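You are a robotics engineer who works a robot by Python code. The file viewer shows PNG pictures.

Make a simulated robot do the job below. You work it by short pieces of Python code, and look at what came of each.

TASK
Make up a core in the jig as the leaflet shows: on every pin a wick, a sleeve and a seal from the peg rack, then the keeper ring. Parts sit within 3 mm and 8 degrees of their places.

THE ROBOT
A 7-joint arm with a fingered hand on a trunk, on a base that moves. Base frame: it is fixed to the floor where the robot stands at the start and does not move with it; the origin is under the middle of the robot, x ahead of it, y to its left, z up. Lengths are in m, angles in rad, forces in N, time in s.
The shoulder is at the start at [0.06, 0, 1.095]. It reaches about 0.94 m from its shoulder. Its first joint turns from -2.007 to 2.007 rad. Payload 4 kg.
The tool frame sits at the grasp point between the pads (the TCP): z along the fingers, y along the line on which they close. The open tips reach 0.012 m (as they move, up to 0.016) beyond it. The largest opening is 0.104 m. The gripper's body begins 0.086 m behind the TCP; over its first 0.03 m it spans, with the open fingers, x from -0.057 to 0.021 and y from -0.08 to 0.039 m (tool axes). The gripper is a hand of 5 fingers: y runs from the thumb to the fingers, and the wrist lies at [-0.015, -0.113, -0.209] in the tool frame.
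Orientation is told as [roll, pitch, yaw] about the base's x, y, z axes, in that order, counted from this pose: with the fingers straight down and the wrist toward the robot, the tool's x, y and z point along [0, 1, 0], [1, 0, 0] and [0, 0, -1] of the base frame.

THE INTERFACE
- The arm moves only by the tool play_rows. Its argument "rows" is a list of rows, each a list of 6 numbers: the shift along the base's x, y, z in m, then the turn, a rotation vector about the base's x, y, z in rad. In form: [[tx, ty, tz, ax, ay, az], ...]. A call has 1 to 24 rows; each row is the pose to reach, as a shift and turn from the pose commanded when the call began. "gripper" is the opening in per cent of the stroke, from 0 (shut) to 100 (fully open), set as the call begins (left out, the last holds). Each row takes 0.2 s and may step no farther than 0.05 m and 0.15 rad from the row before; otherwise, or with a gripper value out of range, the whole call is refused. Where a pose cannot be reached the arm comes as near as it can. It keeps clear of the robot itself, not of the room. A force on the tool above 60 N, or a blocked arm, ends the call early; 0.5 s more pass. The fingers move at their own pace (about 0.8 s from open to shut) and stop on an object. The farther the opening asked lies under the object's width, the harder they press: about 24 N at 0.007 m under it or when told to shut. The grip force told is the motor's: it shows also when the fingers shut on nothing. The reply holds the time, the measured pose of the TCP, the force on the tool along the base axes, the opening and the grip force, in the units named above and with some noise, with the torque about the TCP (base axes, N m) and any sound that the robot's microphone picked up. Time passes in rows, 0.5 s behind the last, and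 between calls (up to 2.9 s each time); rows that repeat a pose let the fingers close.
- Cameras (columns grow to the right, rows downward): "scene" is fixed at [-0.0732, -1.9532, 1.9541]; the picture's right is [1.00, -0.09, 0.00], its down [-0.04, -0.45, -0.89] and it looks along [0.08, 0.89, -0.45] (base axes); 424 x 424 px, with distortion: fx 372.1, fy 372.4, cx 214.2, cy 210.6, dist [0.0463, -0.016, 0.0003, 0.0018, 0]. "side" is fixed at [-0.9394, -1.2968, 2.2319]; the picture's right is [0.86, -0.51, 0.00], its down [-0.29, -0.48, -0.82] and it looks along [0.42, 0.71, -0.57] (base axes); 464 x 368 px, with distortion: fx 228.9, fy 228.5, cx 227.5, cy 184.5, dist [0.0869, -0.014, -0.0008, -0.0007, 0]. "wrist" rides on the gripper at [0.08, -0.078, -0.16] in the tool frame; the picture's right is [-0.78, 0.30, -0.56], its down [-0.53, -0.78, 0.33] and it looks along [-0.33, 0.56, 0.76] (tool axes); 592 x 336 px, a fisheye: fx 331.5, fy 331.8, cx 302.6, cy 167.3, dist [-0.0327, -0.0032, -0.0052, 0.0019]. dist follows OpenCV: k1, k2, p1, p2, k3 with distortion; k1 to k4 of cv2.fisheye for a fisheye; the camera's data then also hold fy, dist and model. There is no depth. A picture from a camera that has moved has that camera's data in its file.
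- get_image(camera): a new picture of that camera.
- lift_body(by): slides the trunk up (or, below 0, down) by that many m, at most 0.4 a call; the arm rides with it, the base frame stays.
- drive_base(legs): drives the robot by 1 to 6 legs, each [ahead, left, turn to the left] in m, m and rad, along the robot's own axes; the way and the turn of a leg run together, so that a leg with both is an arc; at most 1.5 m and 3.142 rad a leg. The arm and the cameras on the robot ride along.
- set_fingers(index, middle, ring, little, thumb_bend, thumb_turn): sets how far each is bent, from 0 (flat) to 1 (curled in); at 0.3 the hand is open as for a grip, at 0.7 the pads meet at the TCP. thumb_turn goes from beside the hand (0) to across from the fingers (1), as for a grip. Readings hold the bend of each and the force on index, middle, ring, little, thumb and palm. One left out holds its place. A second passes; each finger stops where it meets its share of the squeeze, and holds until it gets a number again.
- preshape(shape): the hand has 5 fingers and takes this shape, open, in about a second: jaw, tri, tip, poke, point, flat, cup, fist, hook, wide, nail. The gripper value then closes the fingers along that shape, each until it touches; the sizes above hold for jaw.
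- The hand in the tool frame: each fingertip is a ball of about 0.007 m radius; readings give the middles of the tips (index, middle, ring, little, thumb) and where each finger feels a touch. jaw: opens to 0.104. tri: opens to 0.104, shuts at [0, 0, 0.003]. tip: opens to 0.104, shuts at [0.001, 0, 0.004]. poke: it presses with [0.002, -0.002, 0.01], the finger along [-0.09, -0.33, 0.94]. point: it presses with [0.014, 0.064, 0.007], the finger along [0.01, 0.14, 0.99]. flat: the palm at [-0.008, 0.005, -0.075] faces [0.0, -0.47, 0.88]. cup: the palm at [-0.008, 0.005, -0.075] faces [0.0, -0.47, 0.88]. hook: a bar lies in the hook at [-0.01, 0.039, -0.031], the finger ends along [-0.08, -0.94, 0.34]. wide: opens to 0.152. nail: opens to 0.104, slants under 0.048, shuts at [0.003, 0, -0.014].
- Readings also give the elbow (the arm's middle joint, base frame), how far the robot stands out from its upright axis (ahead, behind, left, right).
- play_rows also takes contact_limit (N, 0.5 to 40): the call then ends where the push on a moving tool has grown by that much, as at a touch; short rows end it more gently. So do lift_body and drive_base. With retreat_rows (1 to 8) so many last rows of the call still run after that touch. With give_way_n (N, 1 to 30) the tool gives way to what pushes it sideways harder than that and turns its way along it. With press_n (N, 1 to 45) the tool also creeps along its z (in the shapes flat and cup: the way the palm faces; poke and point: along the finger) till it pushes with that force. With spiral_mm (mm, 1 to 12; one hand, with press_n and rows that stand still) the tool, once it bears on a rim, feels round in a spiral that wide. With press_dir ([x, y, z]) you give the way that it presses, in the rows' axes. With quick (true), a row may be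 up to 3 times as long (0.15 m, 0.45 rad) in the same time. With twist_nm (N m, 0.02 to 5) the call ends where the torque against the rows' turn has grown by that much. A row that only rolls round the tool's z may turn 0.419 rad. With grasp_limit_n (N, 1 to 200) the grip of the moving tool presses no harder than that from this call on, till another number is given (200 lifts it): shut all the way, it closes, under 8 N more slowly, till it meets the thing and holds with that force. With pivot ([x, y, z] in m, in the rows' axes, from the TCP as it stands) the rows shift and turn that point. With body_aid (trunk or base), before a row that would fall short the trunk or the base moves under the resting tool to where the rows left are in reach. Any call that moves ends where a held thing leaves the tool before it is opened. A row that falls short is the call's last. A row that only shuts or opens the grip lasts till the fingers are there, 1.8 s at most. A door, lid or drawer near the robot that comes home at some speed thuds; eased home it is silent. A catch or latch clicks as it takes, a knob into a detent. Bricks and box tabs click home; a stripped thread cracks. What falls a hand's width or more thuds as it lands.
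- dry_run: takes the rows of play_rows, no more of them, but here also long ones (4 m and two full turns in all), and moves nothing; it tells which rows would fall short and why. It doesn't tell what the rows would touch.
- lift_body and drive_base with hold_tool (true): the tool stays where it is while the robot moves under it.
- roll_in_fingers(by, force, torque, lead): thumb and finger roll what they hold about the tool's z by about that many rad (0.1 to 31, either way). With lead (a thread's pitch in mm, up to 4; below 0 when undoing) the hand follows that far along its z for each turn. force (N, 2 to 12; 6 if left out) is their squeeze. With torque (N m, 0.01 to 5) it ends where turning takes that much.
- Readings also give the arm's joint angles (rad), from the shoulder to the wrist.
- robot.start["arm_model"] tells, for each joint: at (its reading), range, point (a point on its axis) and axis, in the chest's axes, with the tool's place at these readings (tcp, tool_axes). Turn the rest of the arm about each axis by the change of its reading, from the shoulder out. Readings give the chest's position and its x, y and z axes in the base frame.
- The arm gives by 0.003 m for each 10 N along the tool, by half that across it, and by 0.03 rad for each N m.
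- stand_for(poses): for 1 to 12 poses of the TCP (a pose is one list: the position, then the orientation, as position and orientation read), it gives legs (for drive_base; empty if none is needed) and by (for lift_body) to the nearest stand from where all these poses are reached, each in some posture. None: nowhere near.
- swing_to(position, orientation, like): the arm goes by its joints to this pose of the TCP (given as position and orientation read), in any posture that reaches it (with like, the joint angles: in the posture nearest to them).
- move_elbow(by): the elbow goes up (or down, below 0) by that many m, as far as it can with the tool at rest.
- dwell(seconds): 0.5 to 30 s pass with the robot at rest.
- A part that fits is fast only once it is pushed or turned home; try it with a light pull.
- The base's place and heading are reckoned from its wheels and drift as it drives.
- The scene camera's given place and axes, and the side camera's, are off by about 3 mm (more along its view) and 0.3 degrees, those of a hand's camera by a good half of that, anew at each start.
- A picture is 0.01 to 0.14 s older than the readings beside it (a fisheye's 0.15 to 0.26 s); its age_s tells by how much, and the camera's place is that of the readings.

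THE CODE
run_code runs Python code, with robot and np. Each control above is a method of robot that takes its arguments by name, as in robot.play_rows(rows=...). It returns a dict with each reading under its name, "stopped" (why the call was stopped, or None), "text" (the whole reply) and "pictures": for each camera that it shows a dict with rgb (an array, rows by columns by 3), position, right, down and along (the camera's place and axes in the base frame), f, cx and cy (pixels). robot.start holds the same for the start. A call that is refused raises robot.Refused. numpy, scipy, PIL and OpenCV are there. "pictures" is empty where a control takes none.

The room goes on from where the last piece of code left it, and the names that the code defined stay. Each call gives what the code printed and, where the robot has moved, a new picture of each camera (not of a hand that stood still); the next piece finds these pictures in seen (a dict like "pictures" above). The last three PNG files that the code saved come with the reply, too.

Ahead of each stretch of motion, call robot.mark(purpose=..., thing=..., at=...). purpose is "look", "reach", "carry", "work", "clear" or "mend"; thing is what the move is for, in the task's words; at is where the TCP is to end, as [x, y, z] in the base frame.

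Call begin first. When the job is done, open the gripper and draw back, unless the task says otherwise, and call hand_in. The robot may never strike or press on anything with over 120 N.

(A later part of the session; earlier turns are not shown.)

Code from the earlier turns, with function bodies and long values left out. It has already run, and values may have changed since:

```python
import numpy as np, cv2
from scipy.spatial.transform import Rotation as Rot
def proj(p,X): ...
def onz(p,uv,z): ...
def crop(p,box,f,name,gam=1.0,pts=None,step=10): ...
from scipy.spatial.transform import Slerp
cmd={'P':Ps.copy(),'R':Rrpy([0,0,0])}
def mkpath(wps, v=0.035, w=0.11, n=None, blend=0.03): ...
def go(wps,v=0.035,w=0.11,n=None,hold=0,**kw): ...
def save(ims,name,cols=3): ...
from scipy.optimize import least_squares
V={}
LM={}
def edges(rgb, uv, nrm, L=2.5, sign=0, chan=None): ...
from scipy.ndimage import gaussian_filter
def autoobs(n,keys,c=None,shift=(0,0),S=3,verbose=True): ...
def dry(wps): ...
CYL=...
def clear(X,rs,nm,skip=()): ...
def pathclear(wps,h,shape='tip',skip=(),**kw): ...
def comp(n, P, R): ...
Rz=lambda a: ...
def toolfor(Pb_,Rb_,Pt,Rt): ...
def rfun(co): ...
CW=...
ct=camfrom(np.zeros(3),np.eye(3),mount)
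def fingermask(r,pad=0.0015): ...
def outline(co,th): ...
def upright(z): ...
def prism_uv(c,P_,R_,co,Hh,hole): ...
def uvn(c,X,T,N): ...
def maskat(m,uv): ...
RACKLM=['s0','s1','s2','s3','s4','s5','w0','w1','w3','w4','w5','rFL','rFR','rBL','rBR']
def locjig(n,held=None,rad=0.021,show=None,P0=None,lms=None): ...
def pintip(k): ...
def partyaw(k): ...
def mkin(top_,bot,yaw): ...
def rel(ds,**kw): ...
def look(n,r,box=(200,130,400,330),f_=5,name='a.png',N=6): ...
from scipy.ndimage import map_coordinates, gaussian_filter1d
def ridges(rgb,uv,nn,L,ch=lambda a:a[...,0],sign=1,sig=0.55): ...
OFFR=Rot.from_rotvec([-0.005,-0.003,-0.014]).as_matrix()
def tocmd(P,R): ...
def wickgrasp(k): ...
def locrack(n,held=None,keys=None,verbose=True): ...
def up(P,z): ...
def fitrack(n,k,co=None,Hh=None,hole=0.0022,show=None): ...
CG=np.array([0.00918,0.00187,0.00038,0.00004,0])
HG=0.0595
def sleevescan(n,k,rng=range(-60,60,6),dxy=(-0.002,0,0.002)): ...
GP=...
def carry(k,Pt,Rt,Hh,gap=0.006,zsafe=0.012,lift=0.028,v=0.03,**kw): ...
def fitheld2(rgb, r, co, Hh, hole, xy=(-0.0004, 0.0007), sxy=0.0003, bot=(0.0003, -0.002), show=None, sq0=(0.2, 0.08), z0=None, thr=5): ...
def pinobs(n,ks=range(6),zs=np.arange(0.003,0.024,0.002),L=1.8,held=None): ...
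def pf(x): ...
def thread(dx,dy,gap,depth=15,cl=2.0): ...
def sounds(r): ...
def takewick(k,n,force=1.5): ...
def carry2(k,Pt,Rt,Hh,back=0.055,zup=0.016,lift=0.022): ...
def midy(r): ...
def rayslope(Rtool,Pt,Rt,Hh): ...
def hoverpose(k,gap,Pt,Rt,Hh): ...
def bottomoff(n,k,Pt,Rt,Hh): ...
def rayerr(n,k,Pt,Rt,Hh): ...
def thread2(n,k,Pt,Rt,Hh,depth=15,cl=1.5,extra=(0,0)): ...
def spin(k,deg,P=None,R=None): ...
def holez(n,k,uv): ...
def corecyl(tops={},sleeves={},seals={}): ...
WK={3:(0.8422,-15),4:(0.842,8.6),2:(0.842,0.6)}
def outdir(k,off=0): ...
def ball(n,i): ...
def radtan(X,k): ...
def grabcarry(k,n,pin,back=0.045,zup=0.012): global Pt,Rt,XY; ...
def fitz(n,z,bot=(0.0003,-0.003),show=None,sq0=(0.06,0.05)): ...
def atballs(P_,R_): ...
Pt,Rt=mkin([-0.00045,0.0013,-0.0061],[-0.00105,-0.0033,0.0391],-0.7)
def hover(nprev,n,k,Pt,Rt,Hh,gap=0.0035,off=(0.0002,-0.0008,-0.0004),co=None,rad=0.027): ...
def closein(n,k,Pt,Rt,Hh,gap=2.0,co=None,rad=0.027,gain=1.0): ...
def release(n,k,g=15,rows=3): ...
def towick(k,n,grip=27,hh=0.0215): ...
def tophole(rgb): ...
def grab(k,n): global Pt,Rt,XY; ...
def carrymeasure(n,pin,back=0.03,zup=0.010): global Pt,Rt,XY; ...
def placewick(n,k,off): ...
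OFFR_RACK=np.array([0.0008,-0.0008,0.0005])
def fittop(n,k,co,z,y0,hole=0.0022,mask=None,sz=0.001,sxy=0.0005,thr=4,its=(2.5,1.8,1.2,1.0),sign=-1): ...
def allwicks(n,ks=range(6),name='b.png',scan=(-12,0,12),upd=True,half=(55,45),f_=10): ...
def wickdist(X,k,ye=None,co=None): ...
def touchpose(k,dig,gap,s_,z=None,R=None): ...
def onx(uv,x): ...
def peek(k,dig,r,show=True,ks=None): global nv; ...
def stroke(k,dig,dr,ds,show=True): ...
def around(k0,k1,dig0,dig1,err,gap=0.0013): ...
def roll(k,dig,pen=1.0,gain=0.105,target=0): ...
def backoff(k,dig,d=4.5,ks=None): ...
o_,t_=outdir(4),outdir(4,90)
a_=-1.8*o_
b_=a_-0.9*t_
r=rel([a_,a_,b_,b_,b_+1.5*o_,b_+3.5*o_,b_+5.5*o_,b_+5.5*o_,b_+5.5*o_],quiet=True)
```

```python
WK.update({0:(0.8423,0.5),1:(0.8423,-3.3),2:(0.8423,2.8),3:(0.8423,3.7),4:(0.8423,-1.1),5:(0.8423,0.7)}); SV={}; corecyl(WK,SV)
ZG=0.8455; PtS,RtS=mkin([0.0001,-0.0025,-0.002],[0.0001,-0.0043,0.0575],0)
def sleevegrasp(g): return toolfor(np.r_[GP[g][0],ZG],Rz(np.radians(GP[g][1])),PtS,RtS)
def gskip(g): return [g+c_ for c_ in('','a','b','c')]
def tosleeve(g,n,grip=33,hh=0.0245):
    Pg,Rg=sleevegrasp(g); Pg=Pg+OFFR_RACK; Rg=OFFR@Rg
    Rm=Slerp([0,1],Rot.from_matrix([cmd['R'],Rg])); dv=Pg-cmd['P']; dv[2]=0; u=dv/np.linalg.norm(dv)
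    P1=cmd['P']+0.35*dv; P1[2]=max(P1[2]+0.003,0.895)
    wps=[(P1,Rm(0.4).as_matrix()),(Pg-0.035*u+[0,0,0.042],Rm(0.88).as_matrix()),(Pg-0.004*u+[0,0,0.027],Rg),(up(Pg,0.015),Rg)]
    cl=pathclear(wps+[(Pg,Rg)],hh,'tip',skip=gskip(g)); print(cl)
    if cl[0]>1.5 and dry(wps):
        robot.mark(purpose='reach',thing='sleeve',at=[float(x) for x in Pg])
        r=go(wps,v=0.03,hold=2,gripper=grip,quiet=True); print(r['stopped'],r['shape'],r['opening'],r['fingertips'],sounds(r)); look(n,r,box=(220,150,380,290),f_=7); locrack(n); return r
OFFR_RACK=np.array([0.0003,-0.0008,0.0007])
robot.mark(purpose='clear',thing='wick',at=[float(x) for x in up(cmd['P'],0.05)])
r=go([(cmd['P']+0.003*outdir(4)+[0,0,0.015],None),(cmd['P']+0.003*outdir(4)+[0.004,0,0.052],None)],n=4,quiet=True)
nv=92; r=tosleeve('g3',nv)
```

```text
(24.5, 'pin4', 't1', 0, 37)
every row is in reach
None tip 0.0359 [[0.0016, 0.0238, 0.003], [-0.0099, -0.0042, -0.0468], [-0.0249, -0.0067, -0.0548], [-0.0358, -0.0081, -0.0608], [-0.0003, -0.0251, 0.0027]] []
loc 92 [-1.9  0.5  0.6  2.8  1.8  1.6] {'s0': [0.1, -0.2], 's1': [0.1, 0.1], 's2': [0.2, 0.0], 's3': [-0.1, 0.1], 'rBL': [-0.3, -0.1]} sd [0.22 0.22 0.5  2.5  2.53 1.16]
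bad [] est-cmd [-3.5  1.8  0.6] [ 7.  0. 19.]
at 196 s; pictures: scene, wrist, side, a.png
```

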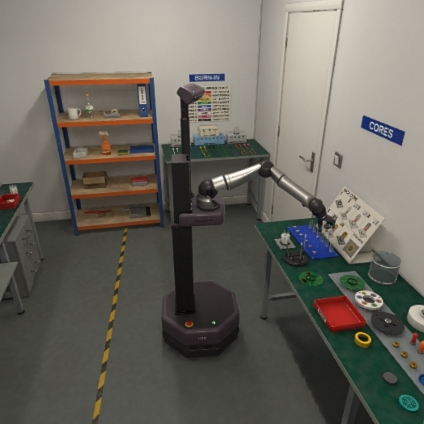

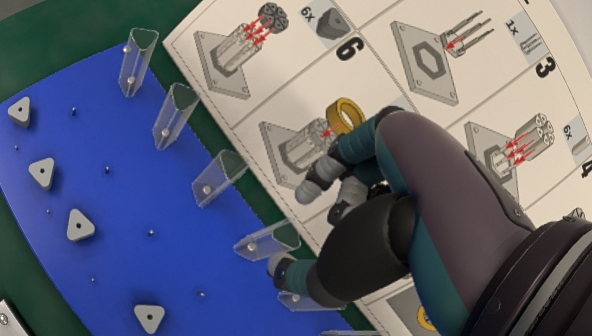

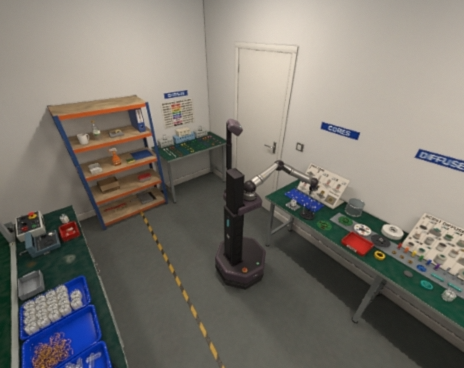

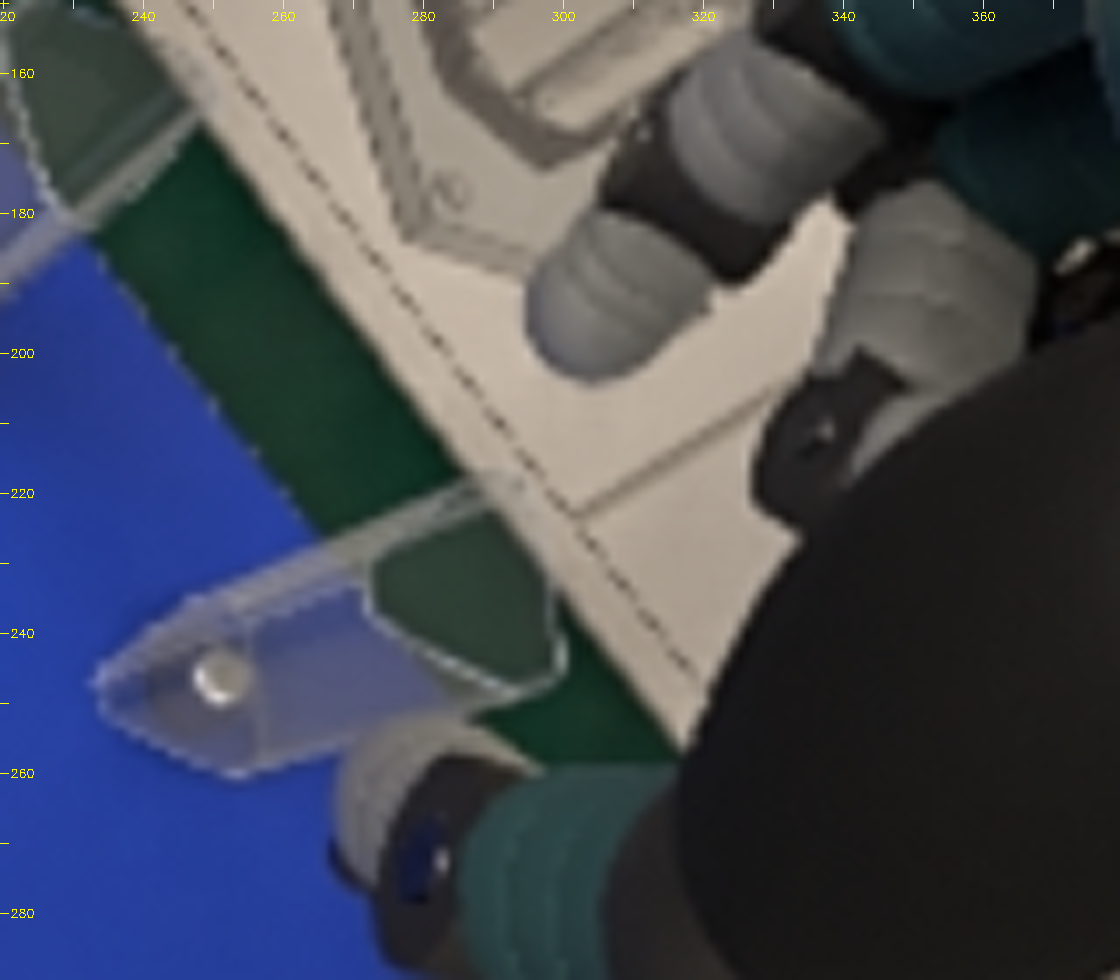

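```python
THS=np.radians(np.arange(0,360,6.))
def fitsleeve(c,rgb,P0_,R0_,mask,prior,its=(3,2,1.3,1.0),thr=4,show=None,quiet=False,bgmax=150,Hh=None,co=None,rims=(0,1),sil=True):
    Hh=Hh or HG; co=CG if co is None else co; x=np.zeros(7); p,t,n3=outline(co,THS); pf,tf,nf=outline(co,np.radians(np.arange(0,360,1.))); g=gaussian_filter(rgb[...,0].astype(float),0.8)
    def pose(x): return P0_+x[:3],Rot.from_rotvec(x[3:6]).as_matrix()@R0_
    for Ls in its:
        P_,R_=pose(x); cl=R_.T@(c['position']-P_); pts=[];T=[];N=[];K=[]
        for lv in rims: pts.append(p-[0,0,Hh*lv]);T.append(t);N.append(n3);K.append(np.full(len(p),lv))
        if sil:
            d=pf[:,:2]-cl[:2]; an=np.arctan2(d[:,0]*-cl[1]-d[:,1]*-cl[0],d@-cl[:2]); zs=np.linspace(0.006,Hh-0.006,16)
            for i in(an.argmin(),an.argmax()): pts.append(pf[i]-np.outer(zs,[0,0,1]));T.append(np.tile([0,0,1.],(len(zs),1)));N.append(np.tile(nf[i],(len(zs),1)));K.append(np.full(len(zs),2))
        q,T,N,K=np.vstack(pts),np.vstack(T),np.vstack(N),np.concatenate(K); uv,nn=uvn(c,q@R_.T+P_,T@R_.T,N@R_.T)
        e,st=ridges(rgb,uv,nn,Ls); e2,s2=edges(rgb,uv+0.7*nn,nn,Ls,-1,lambda a:a[...,0]); e=np.where((K==2)[:,None],e2,e); st=np.where(K==2,s2*0.6,st)
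        sam=lambda o:map_coordinates(g,[(uv+o*nn)[:,1],(uv+o*nn)[:,0]],order=1,mode='nearest'); mv=maskat(mask,uv)
        # rim stretches that run along the silhouette are blurred with it: leave them out
        ax=proj(c,P_)[0]-proj(c,P_-Hh*R_[:,2])[0]; ax/=np.linalg.norm(ax)
        ok=(st>thr)&(sam(3)<bgmax)&(sam(-3)<bgmax+15)&(mv!=1)&~((mv==2)&(K!=0))&((K==2)|(np.abs(nn@ax)>0.3)); wt=np.clip(st/15,0.3,1)*np.where(K==2,0.7,1)
        def f(x):
            P_,R_=pose(x); return np.r_[((((proj(c,q@R_.T+P_)-e)*nn).sum(1)+np.where(K==2,0.7+x[6],0))*wt)[ok]/0.3,x[6]/0.25,prior(P_,R_)]
        so=least_squares(f,x,x_scale=[1e-3]*3+[.02]*3+[.3],loss='soft_l1'); x=so.x
    P_,R_=pose(x); sd=np.sqrt(np.diag(np.linalg.inv(so.jac.T@so.jac)))
    if not quiet: print('sleeve n',np.bincount(K[ok],minlength=3),'med',round(np.median(np.abs(so.fun))*.3,2),'bias',round(x[6],2),'sd',np.round(sd[:6]*1e3,2))
    if show: crop(rgb,show[0],show[1],show[2],pts=proj(c,q@R_.T+P_)[ok],step=5)
    return P_,R_
def fitgrack(n,g,show=((225,205,315,270),11,'b.png')):
    c=V[n]['c']; P_,R_=fitsleeve(c,c['rgb'],np.r_[GP[g][0],ZG],Rz(np.radians(GP[g][1])),fingermask(V[n]['r'],0.001),upright(ZG),show=show)
    a_=np.degrees(np.arctan2(R_[1,0],R_[0,0])); print(g,'d',np.round((P_[:2]-GP[g][0])*1e3,2),'ang',round(a_,1),'was',GP[g][1]); return P_,a_
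# refine the peg under sleeve 2 from two views, then use the pegs as landmarks
for n_ in(33,40,52):
    autoobs(n_,['g1','g2','g3'] if n_!=33 else ['g0','g1','g2','g3'],c=V[n_]['c'],S=4); print({k_:np.round(np.ravel(onz(V[n_]['c'],V[n_]['obs'][k_],0.7922))*1e3,1) for k_ in('g1','g2','g3') if k_ in V[n_]['obs']})
```

```text
g0 [ 0.6 -0.1]; g1 [ 0.1 -0.7]; g2 [ 0.5 -0.5]; g3 [ 0.2 -0.3]; 
{'g1': array([710. , -26.7, 792.2]), 'g2': array([716.3, -80.8, 792.2]), 'g3': array([ 722.5, -134.8,  792.2])}
g1 [-0.2 -0.4]; g2 [ 0.2 -0.5]; g3 [ 0.3 -0.7]; 
{'g1': array([709.6, -26.6, 792.2]), 'g2': array([716.1, -80.7, 792.2]), 'g3': array([ 722.7, -134.7,  792.2])}
g1 [-0.8  0.1]; g2 [ 0.2 -0.8]; g3 [ 0.1 -0.3]; 
{'g1': array([708.9, -26.4, 792.2]), 'g2': array([716.3, -80.3, 792.2]), 'g3': array([ 722.4, -134.4,  792.2])}
at 196 s; pictures: none, as the robot has not moved
```

```python
LM['g2']=np.array([0.7159,-0.0808,0.7922]); RACKLM+=['g0','g1','g2','g3','g4','g5']; locrack(92)
Pw,aw=fitgrack(92,'g3')
def takesleeve(g,n,Pw,aw,force=2.0):
    global Pt,Rt
    GP[g]=(tuple(Pw[:2]),aw); Pg,Rg=comp(n,*sleevegrasp(g)); Pg=Pg*0.8+0.2*(sleevegrasp(g)[0]+OFFR_RACK)
    r=go([(Pg+[0,0,0.008],Rg),(Pg,Rg)],n=4,hold=1,contact_limit=3,quiet=True); print(r['stopped'],r['finger forces'])
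    return r
r=takesleeve('g3',92,Pw,aw); look(93,r,box=(220,150,380,290),f_=7); locrack(93); Pw,aw=fitgrack(93,'g3')
print('in tool',np.round(V[93]['R'].T@(Pw-V[93]['P'])*1e3,2),r['fingertips'][0],r['fingertips'][4])
```

```text
loc 92 [-1.9  0.1  0.4  2.9  3.2 -0.4] {'s0': [-0.3, -0.2], 's1': [-0.2, 0.0], 's2': [-0.0, -0.1], 's3': [-0.1, -0.1], 'rBL': [-0.7, -0.4], 'g0': [0.5, 0.5], 'g1': [0.5, 0.5], 'g2': [0.3, 0.2], 'g3': [-0.2, -0.4]} sd [0.22 0.18 0.33 2.15 2.52 1.01]
bad [] est-cmd [-3.5  1.5  0.4] [ 7.  1. 17.]
sleeve n [41 45 24] med 0.12 bias -0.41 sd [0.09 0.06 0.1  1.5  1.5  7.4 ]
g3 d [-0.48 -0.13] ang 32.1 was 29.8
None [0.0, 0.0, 0.0, 0.0, 0.1, 0.0]
loc 93 [-0.1  0.2  0.4 -0.6  1.1  0.6] {'s0': [-0.4, -0.1], 's1': [-0.2, 0.1], 's2': [-0.1, -0.1], 's3': [-0.2, -0.3], 'rBL': [-0.5, -0.4], 'g0': [0.7, 0.6], 'g1': [0.6, 0.7], 'g2': [-0.1, 0.4], 'g3': [0.4, -1.0]} sd [0.18 0.17 0.33 2.   2.25 1.06]
bad [] est-cmd [-0.8 -0.   0.8] [ 5. -0. 17.]
sleeve n [29 38 25] med 0.11 bias -0.31 sd [0.08 0.06 0.1  1.39 1.3  7.83]
g3 d [ 0.54 -0.24] ang 32.2 was 32.149468550892266
in tool [ 1.87 -3.21 -1.38] [0.0016, 0.0238, 0.003] [-0.0003, -0.0251, 0.0027]
at 198 s; pictures: scene, wrist, side, a.png, b.png
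```

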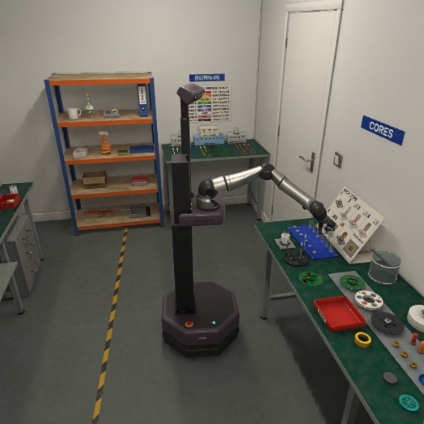

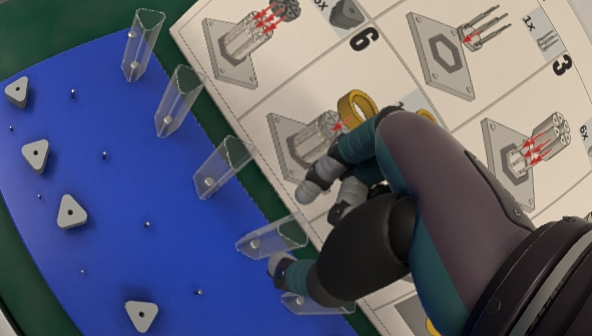

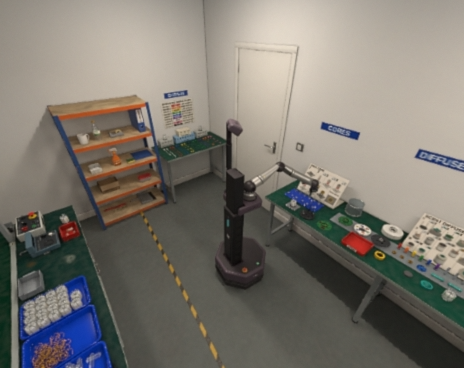

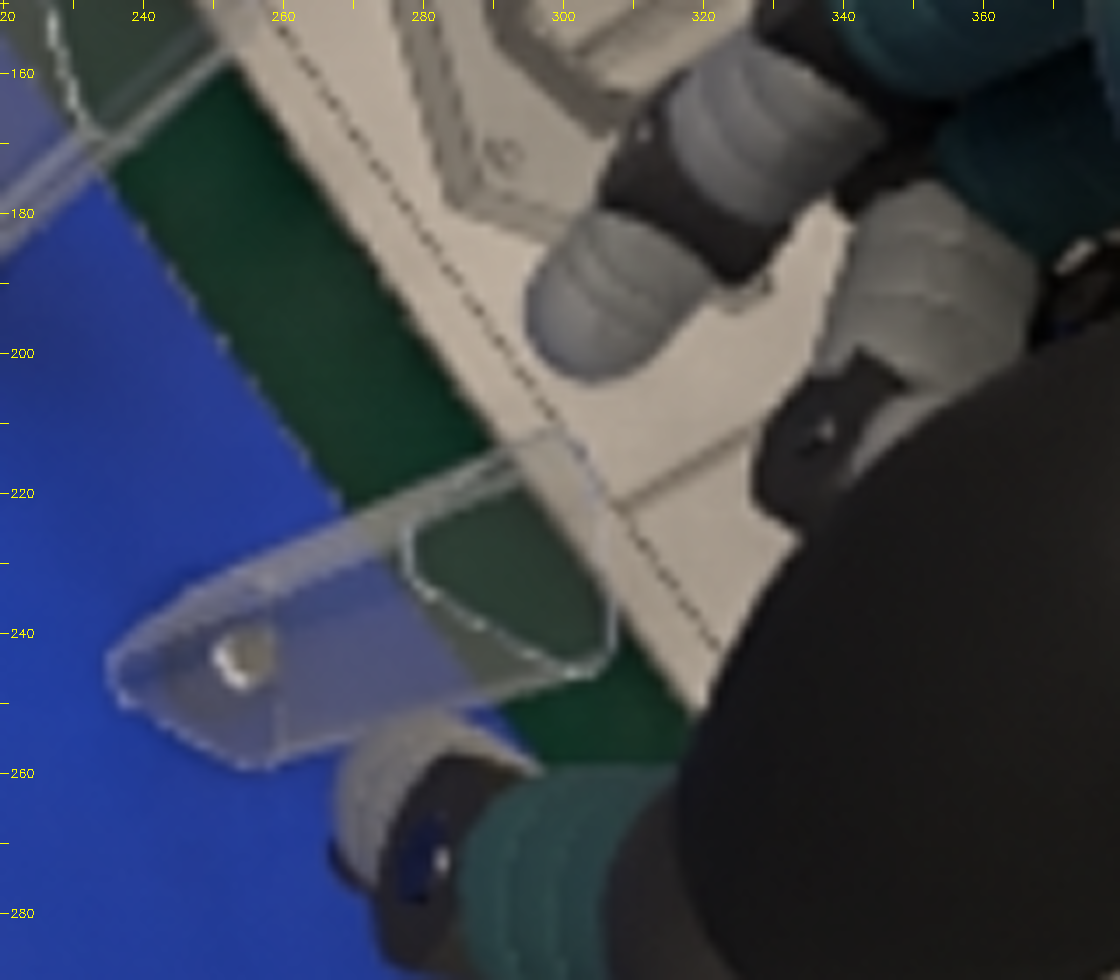

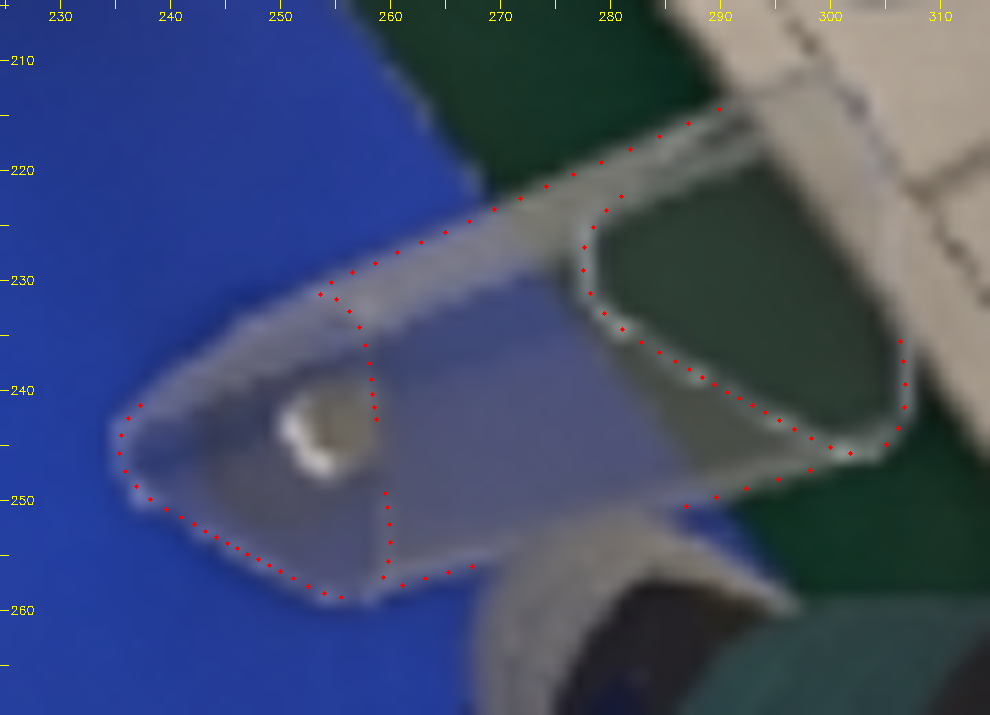

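```python
for sc in (1.0,1.015,1.03,1.045):
    c=V[93]['c']; print(sc,end=' '); _=fitsleeve(c,c['rgb'],Pw,Rz(np.radians(aw)),fingermask(V[93]['r'],0.001),upright(ZG),co=CG*sc,its=(1.5,1.2))
d_=V[93]['R']@np.array([1.5,-0.4,0.8])
r=rel([d_*0.7,d_,d_],quiet=True)
r=rel([(0,0,0)]*2,gripper=0,grasp_limit_n=2.0); print(r['fingertips'])
look(94,r,box=(220,170,350,280),f_=8); locrack(94)
Pt0=V[94]['R'].T@(Pw-V[94]['P']); Rt0_=V[94]['R'].T@Rz(np.radians(aw)); print('expected',np.round(Pt0*1e3,2),np.round((Pt0-HG*Rt0_[:,2])*1e3,2))
def heldsleeve(n,P0_,R0_,z,sz=0.0002,show='b.png',its=(3.5,2.5,1.5,1.2,1.0),**kw):
    pr=lambda P_,R_:[(P_[2]-z)/sz,R_[0,2]/0.08,R_[1,2]/0.08]
    P_,R_=fitsleeve(ct,V[n]['W']['rgb'],P0_,R0_,fingermask(V[n]['r'],0.0006),pr,its=its,show=((225,200,320,270),11,show) if show else None,**kw)
    print('held top',np.round(P_*1e3,2),'bottom',np.round((P_-HG*R_[:,2])*1e3,2),'yaw',round(np.degrees(np.arctan2(R_[0,0],R_[1,0])),1),'at balls',np.round(atballs(P_,R_)*1e3,2)); return P_,R_
Pt,Rt=heldsleeve(94,Pt0,Rt0_,Pt0[2])
```

```text
1.0 sleeve n [30 40 25] med 0.12 bias -0.33 sd [0.08 0.06 0.1  1.38 1.3  7.87]
1.015 sleeve n [30 38 24] med 0.11 bias -0.51 sd [0.08 0.06 0.1  1.39 1.37 7.43]
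1.03 sleeve n [28 36 24] med 0.15 bias -0.7 sd [0.09 0.07 0.11 1.56 1.54 7.82]
1.045 sleeve n [27 34 24] med 0.16 bias -0.9 sd [0.1  0.09 0.11 2.06 1.74 9.05]
{'stopped': None, 'time_s': 199.9, 'position': [0.7248, -0.1334, 0.8415], 'orientation': [-0.002, -0.033, 0.561], 'ft_force': [0.6, -0.4, 0.3], 'torque': [-0.03, 0.01, 0.01], 'opening': 0.0179, 'finger_force': 1.1, 'finger forces': [1.6, 0.0, 0.1, 0.1, 1.4, 0.1]}
   mean force [-0.01, 0.16, 0.03]
   touch [[0.0014, 0.0092, 0.0038], None, None, None, [0.0001, -0.0097, 0.0033]]
   joints allow a turn about the tool's z of [1.222, -0.698]
[[-0.0001, 0.0149, 0.005], [-0.0075, -0.0034, -0.05], [-0.0251, -0.0073, -0.0581], [-0.0357, -0.0088, -0.0634], [0.0006, -0.0174, 0.0039]]
loc 94 [ 0.4  0.1 -0.7 -1.2  0.1 -0.4] {'s0': [-0.2, -0.2], 's1': [-0.2, 0.1], 's2': [0.0, 0.0], 's3': [-0.4, -0.3], 'rBL': [-0.8, -0.4], 'g0': [0.5, 0.7], 'g1': [0.4, 0.8], 'g2': [0.0, 0.3], 'g3': [0.3, -1.1]} sd [0.19 0.16 0.31 2.   2.28 1.11]
bad ['g4'] est-cmd [-0.5 -0.  -0.8] [ 3. -2. 16.]
expected [ 0.52 -3.05 -3.78] [ 0.8  -4.9  55.69]
sleeve n [30 37 16] med 0.11 bias -0.31 sd [0.12 0.1  0.2  1.46 1.9  8.69]
held top [ 0.17 -0.95 -3.8 ] bottom [ 0.31 -4.74 55.58] yaw 1.8 at balls [ 0.19 -1.42]
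at 200 s; pictures: scene, wrist, side, a.png, b.png
```

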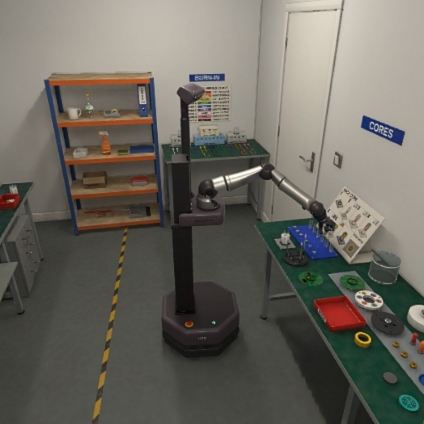

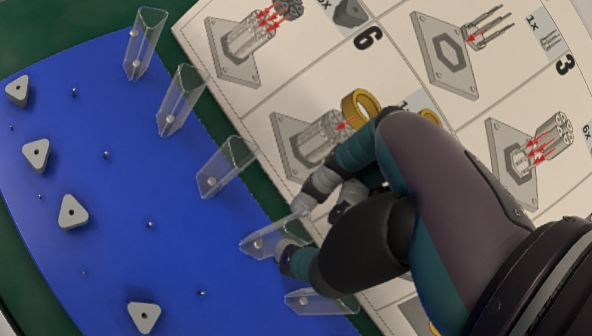

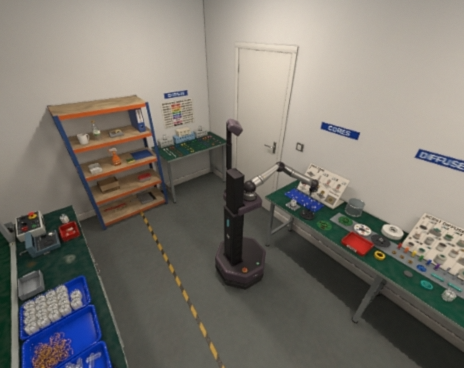

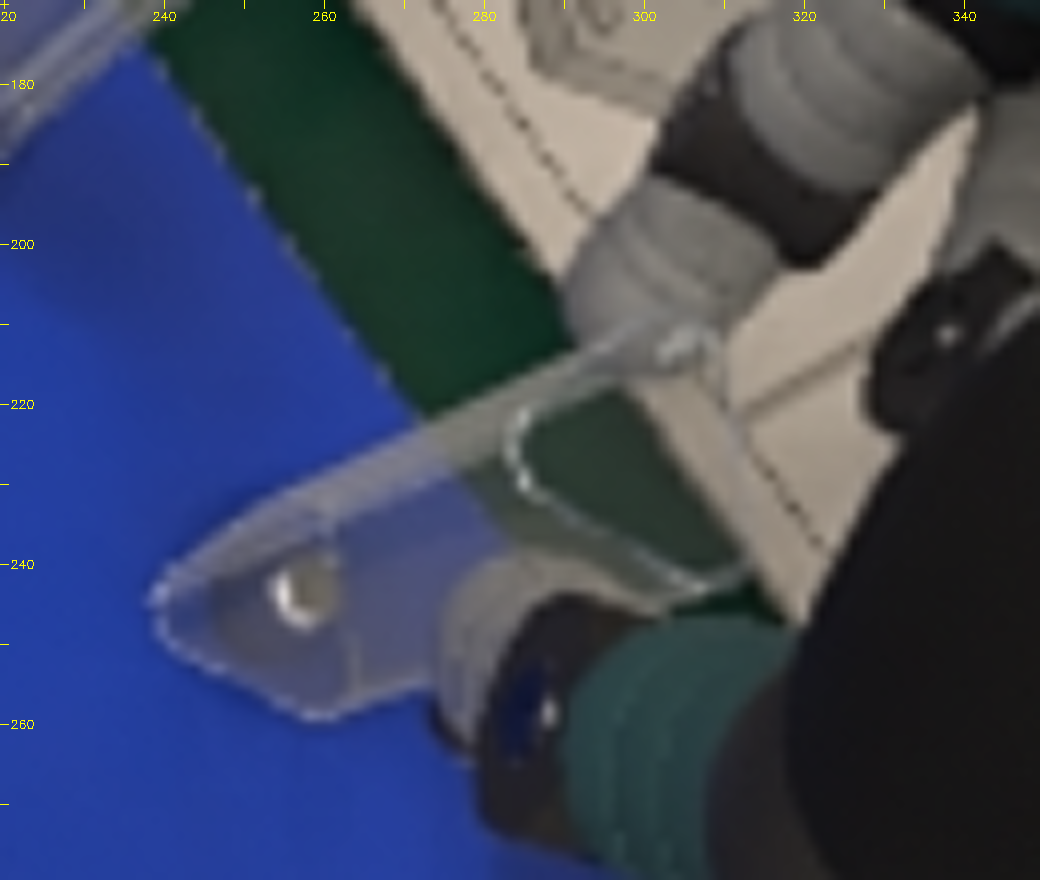

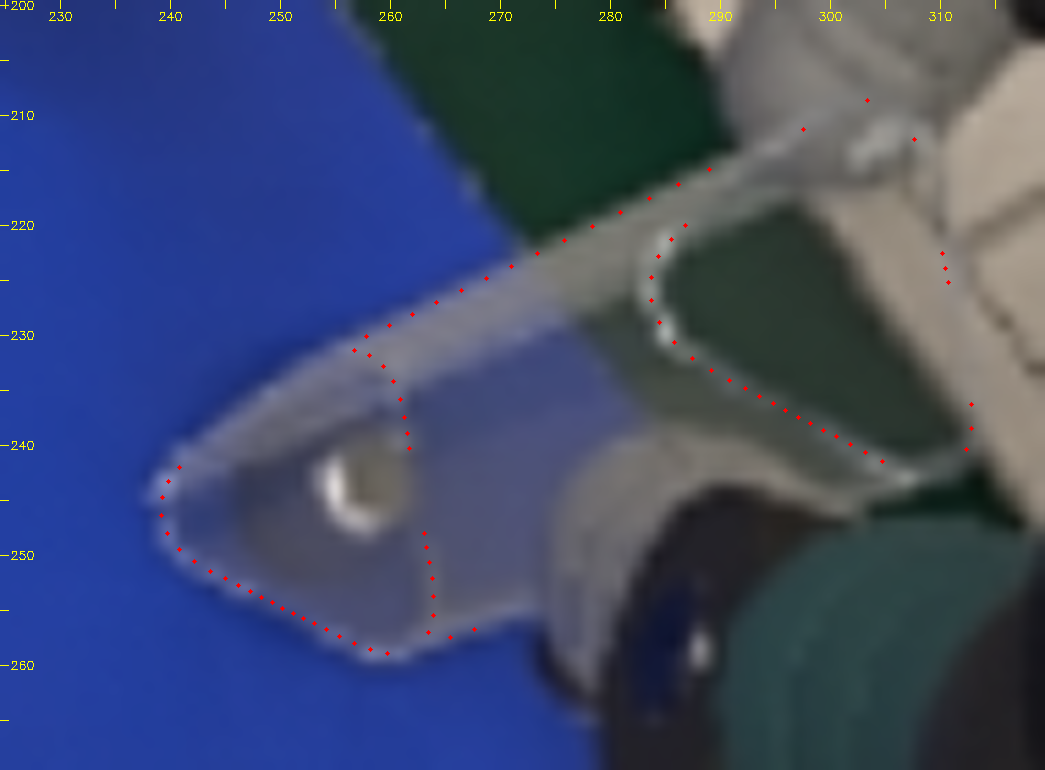

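```python
ZW=0.8423
def wtop(k): return np.r_[pintip(k)[:2],ZW]
def spose(k,dz,dr=0,ds=0,tilt=0,yaw=0):
    Rp=Rot.from_rotvec(np.radians(tilt)*outdir(k,90)).as_matrix()@Rz(np.radians(partyaw(k)+yaw)); B=wtop(k)+(dr*outdir(k)+ds*outdir(k,90)+[0,0,dz])*1e-3
    return toolfor(B+HG*Rp[:,2],Rp,Pt,Rt)
def sstat(n,k,P_=None,R_=None):
    P_=Pt if P_ is None else P_; R_=Rt if R_ is None else R_; Rw=V[n]['R']@R_; b=V[n]['P']+V[n]['R']@P_-HG*Rw[:,2]-wtop(k)
    o=np.array([b@outdir(k),b@outdir(k,90),b[2]])*1e3; print('bottom (rad,tan,z)',np.round(o,2),'tilt (out,tan)',np.round(np.degrees([Rw[:,2]@outdir(k),Rw[:,2]@outdir(k,90)]),1),'yaw',round((np.degrees(np.arctan2(Rw[1,0],Rw[0,0]))-partyaw(k)+60)%120-60,1)); return o
def shull(): return prism_uv(ct,Pt,Rt,CG*1.15,HG,0)[0]
def carrysleeve(g,n,k,back=0.03):
    global Pt,Rt
    for k_ in gskip(g): CYL.pop(k_,None)
    Pp,Rp=tocmd(*spose(k,38)); Pc,Rc=cmd['P'].copy(),cmd['R'].copy(); sl=Slerp([0,1],Rot.from_matrix([Rc,Rp])); dv=Pp-Pc; dv[2]=0; u=dv/np.linalg.norm(dv); Pe=Pp-back*u; dv=Pe-Pc
    wps=[(up(Pc,0.018),Rc),(np.r_[(Pc+0.2*dv)[:2],Pc[2]+0.55*dv[2]],sl(0.15).as_matrix()),(np.r_[(Pc+0.6*dv)[:2],Pc[2]+0.95*dv[2]],sl(0.7).as_matrix()),(Pe,Rp)]
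    print(pathclear(wps,0.016,'tip'))
    cl=[]
    for P,R in mkpath(wps,v=0.005):
        X=np.array([P+R@(Pt-z*Rt[:,2]) for z in(0.02,0.04,HG-0.011)]); cl.append(clear(X,np.full(3,0.012),['sl']*3,skip=('table','jig'))[0])
    print('sleeve clearance',min(cl))
    if dry(wps):
        robot.mark(purpose='carry',thing='sleeve',at=[float(x) for x in tocmd(*spose(k,-14))[0]])
        r=go(wps,v=0.024,hold=2,quiet=True); print(r['stopped'],r['opening'],r['finger forces'],sounds(r),r['fingertips'][0],r['fingertips'][4]); look(n+1,r,box=(180,170,340,310),f_=7)
        locjig(n+1,held=shull(),rad=0.028); Pt,Rt=heldsleeve(n+1,Pt,Rt,Pt[2]); sstat(n+1,k); return r
r=carrysleeve('g3',94,5)
```

```text
(29.3, 'g4b', 't1', 0, 38)
sleeve clearance (24.8, 'pin5', 'sl')
every row is in reach
None 0.0185 [1.5, 0.0, 0.0, 0.0, 1.5, 0.0] [] [-0.0001, 0.0149, 0.005] [0.0006, -0.0174, 0.0039]
locjig 95 n [ 7 21 16 13  0  0  0  0  0  0] lm 8 med 0.1 d [-0.1 -1.6 -0.3 -0.9 -0.1 -0.5] est-cmd [ 0.9 -0.  -0.4] [ 0.  5. 16.]
sleeve n [40 43 11] med 0.12 bias -0.1 sd [0.28 0.23 0.49 1.71 2.25 8.18]
held top [ 0.03 -1.05 -4.32] bottom [ 0.38 -4.92 55.06] yaw 1.2 at balls [ 0.08 -1.57]
bottom (rad,tan,z) [28.39 12.84 38.1 ] tilt (out,tan) [0.2 0.3] yaw -0.5
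at 203 s; pictures: scene, wrist, side, a.png, b.png
```

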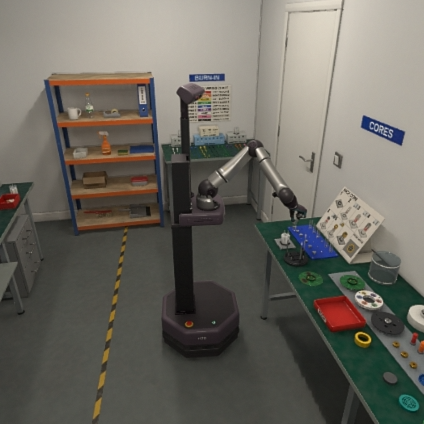

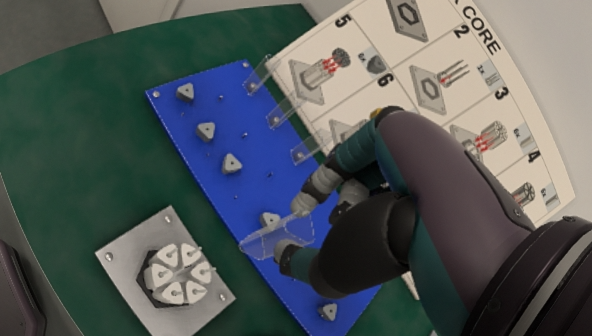

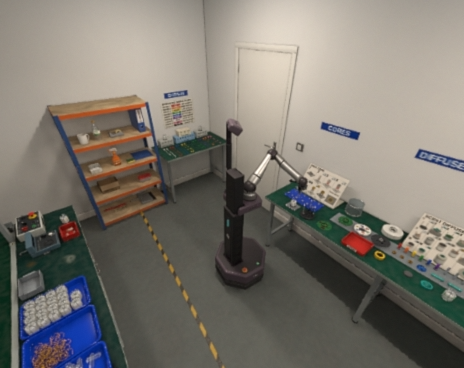

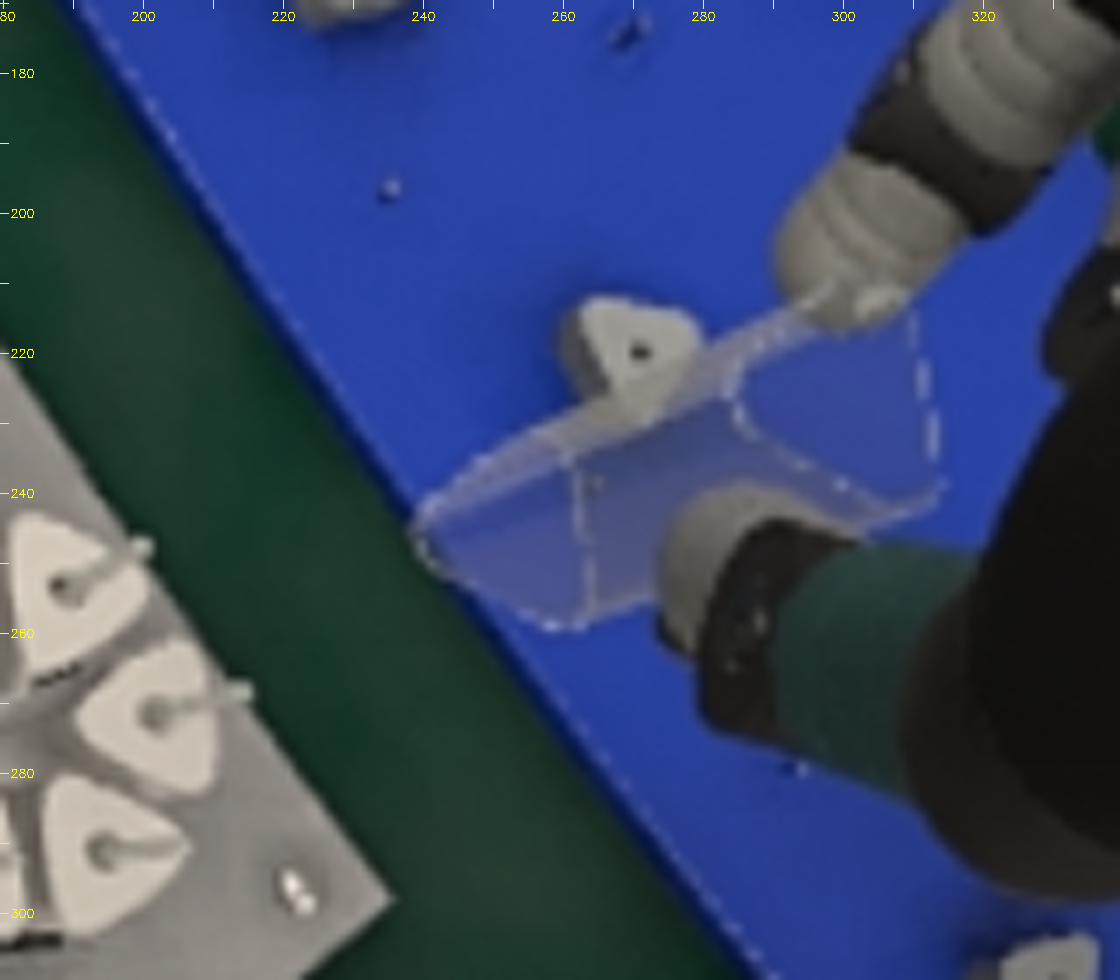

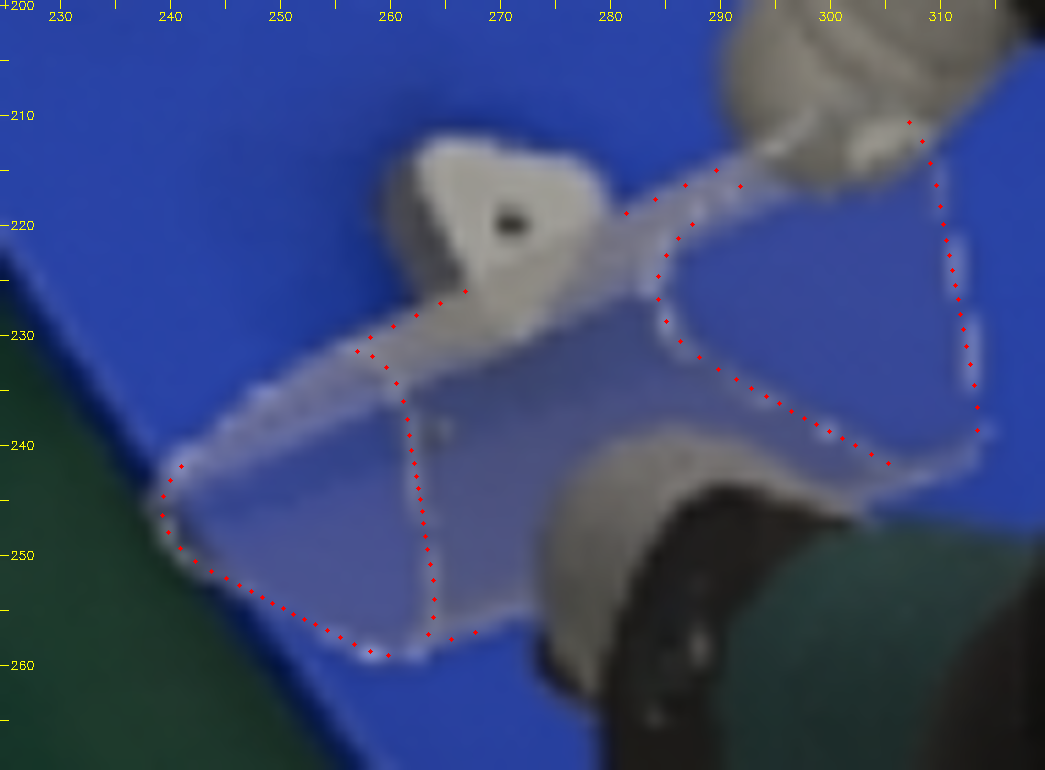

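```python
Pt,Rt=mkin([0.0001,-0.001,-0.0041],[0.00035,-0.00483,0.0553],1.4)
def slook(k,r,box=(200,195,320,290)):
    global nv
    nv+=1; look(nv,r,name=None); locjig(nv,held=shull(),rad=0.028); o=sstat(nv,k); c=V[nv]['c']
    rim=proj(ct,outline(CG,THS[::2])[0]@Rt.T+Pt-HG*Rt[:,2]); top_=proj(ct,outline(CG,THS[::2])[0]@Rt.T+Pt)
    wk=proj(c,outline(CW,THS[::2])[0]@Rz(np.radians(partyaw(k)+WK[k][1])).T+wtop(k))
    a_=crop(V[nv]['W']['rgb'],box,8,None); b_=crop(V[nv]['W']['rgb'],box,8,None,pts=np.vstack([rim,top_]))
    for u,v in wk: cv2.circle(b_,(int(round((u-box[0]+.5)*8-.5)),int(round((v-box[1]+.5)*8-.5))),2,(0,0,255),-1)
    save([a_,b_],'a.png',cols=2); return o
def shover(k,dz=3,off=(0.0003,-0.0003,-0.0007),yaw=0,dr=0,tilt=0):
    Pp,Rp=spose(k,dz,dr,0,tilt,yaw); Rc=comp(nv,Pp,Rp)[1]; Pp=Pp+off; P1=Pp+[0,0,0.031-dz*1e-3]
    r=go([(P1+0.15*(cmd['P']-P1)*[1,1,0]+[0,0,0.004],Rc),(P1-[0,0,0.004],Rc),(Pp,Rc)],v=0.011,hold=2,quiet=True); return r,slook(k,r)
nv=95; r,o=shover(5)
```

```text
locjig 96 n [ 4 21 19 17  0  0  0  0  0  0] lm 9 med 0.11 d [-0.7 -0.3  1.   3.  -0.1 -0.3] est-cmd [-0.5 -0.2  0.3] [ 6. -0. 12.]
bottom (rad,tan,z) [ 0.15 -0.09  2.58] tilt (out,tan) [-0.1 -0.4] yaw -0.2
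at 205 s; pictures: scene, wrist, side, a.png
```

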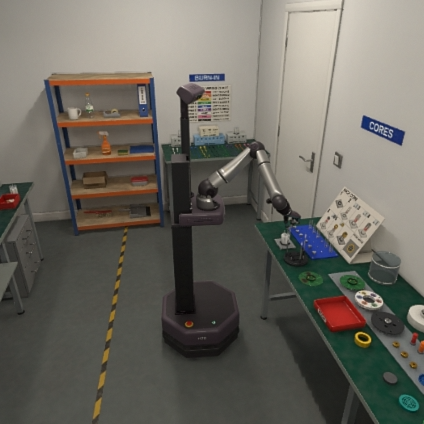

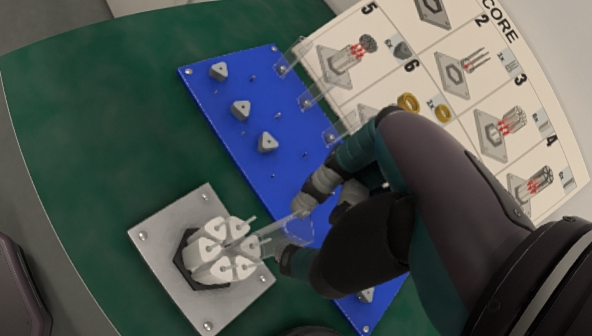

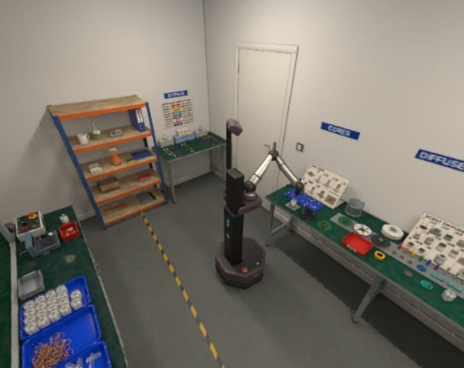

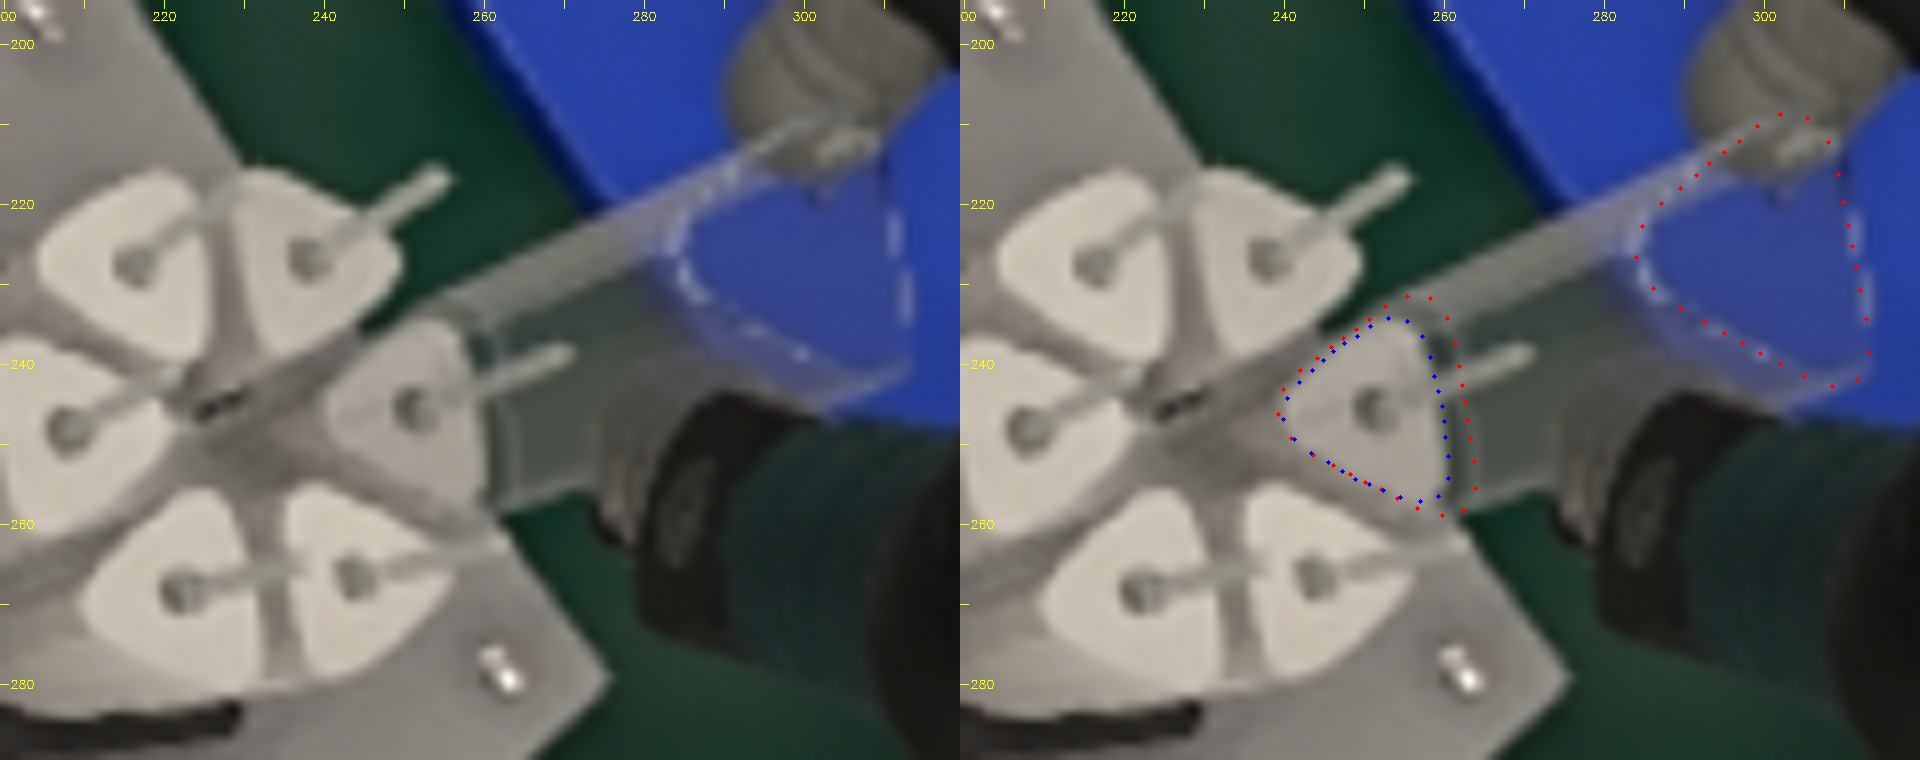

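```python
def sdown(k,o,depth=14,cl=1.5,dr=0,ds=0):
    lat=(dr-o[0])*outdir(k)+(ds-o[1])*outdir(k,90); zs=[o[2]*0.5,0,-1.5,-3.5]+list(np.linspace(-3.5,-depth,max(2,int((depth-3.5)/3.5)+1))[1:])+[-depth,-depth]
    r=rel([lat+[0,0,z-o[2]] for z in zs],contact_limit=cl,quiet=True); print(r['stopped'],r['ft_force'],r.get('mean force'),r['finger forces'],sounds(r)); return r,slook(k,r)
r,o=sdown(5,o)
P2,R2=heldsleeve(nv,Pt,Rt,Pt[2],sz=0.001,rims=(0,),bgmax=120); sstat(nv,5,P2,R2)
```

```text
None [0.9, -0.1, 0.3] [0.05, -0.28, 0.78] [1.7, 0.1, 0.0, 0.0, 1.4, 0.0] []
locjig 97 n [ 4 21 19 15  0  0  0  0  0  0] lm 9 med 0.07 d [-0.6 -0.6 -0.2  3.8  1.7  0.8] est-cmd [-1.2 -1.  -0.4] [ 7.  0. 12.]
bottom (rad,tan,z) [ -0.38  -0.99 -14.65] tilt (out,tan) [-0.1 -0.5] yaw -0.2
sleeve n [36  0  9] med 0.13 bias 0.0 sd [ 0.95  0.94  1.88 20.48 14.71 12.24]
held top [ 0.81 -1.73 -6.37] bottom [ 0.9  -4.18 53.08] yaw 0.7 at balls [ 0.83 -2.14]
bottom (rad,tan,z) [ -0.6   -0.29 -12.42] tilt (out,tan) [-0.9 -1.5] yaw -0.9
at 207 s; pictures: scene, wrist, side, a.png, b.png
```

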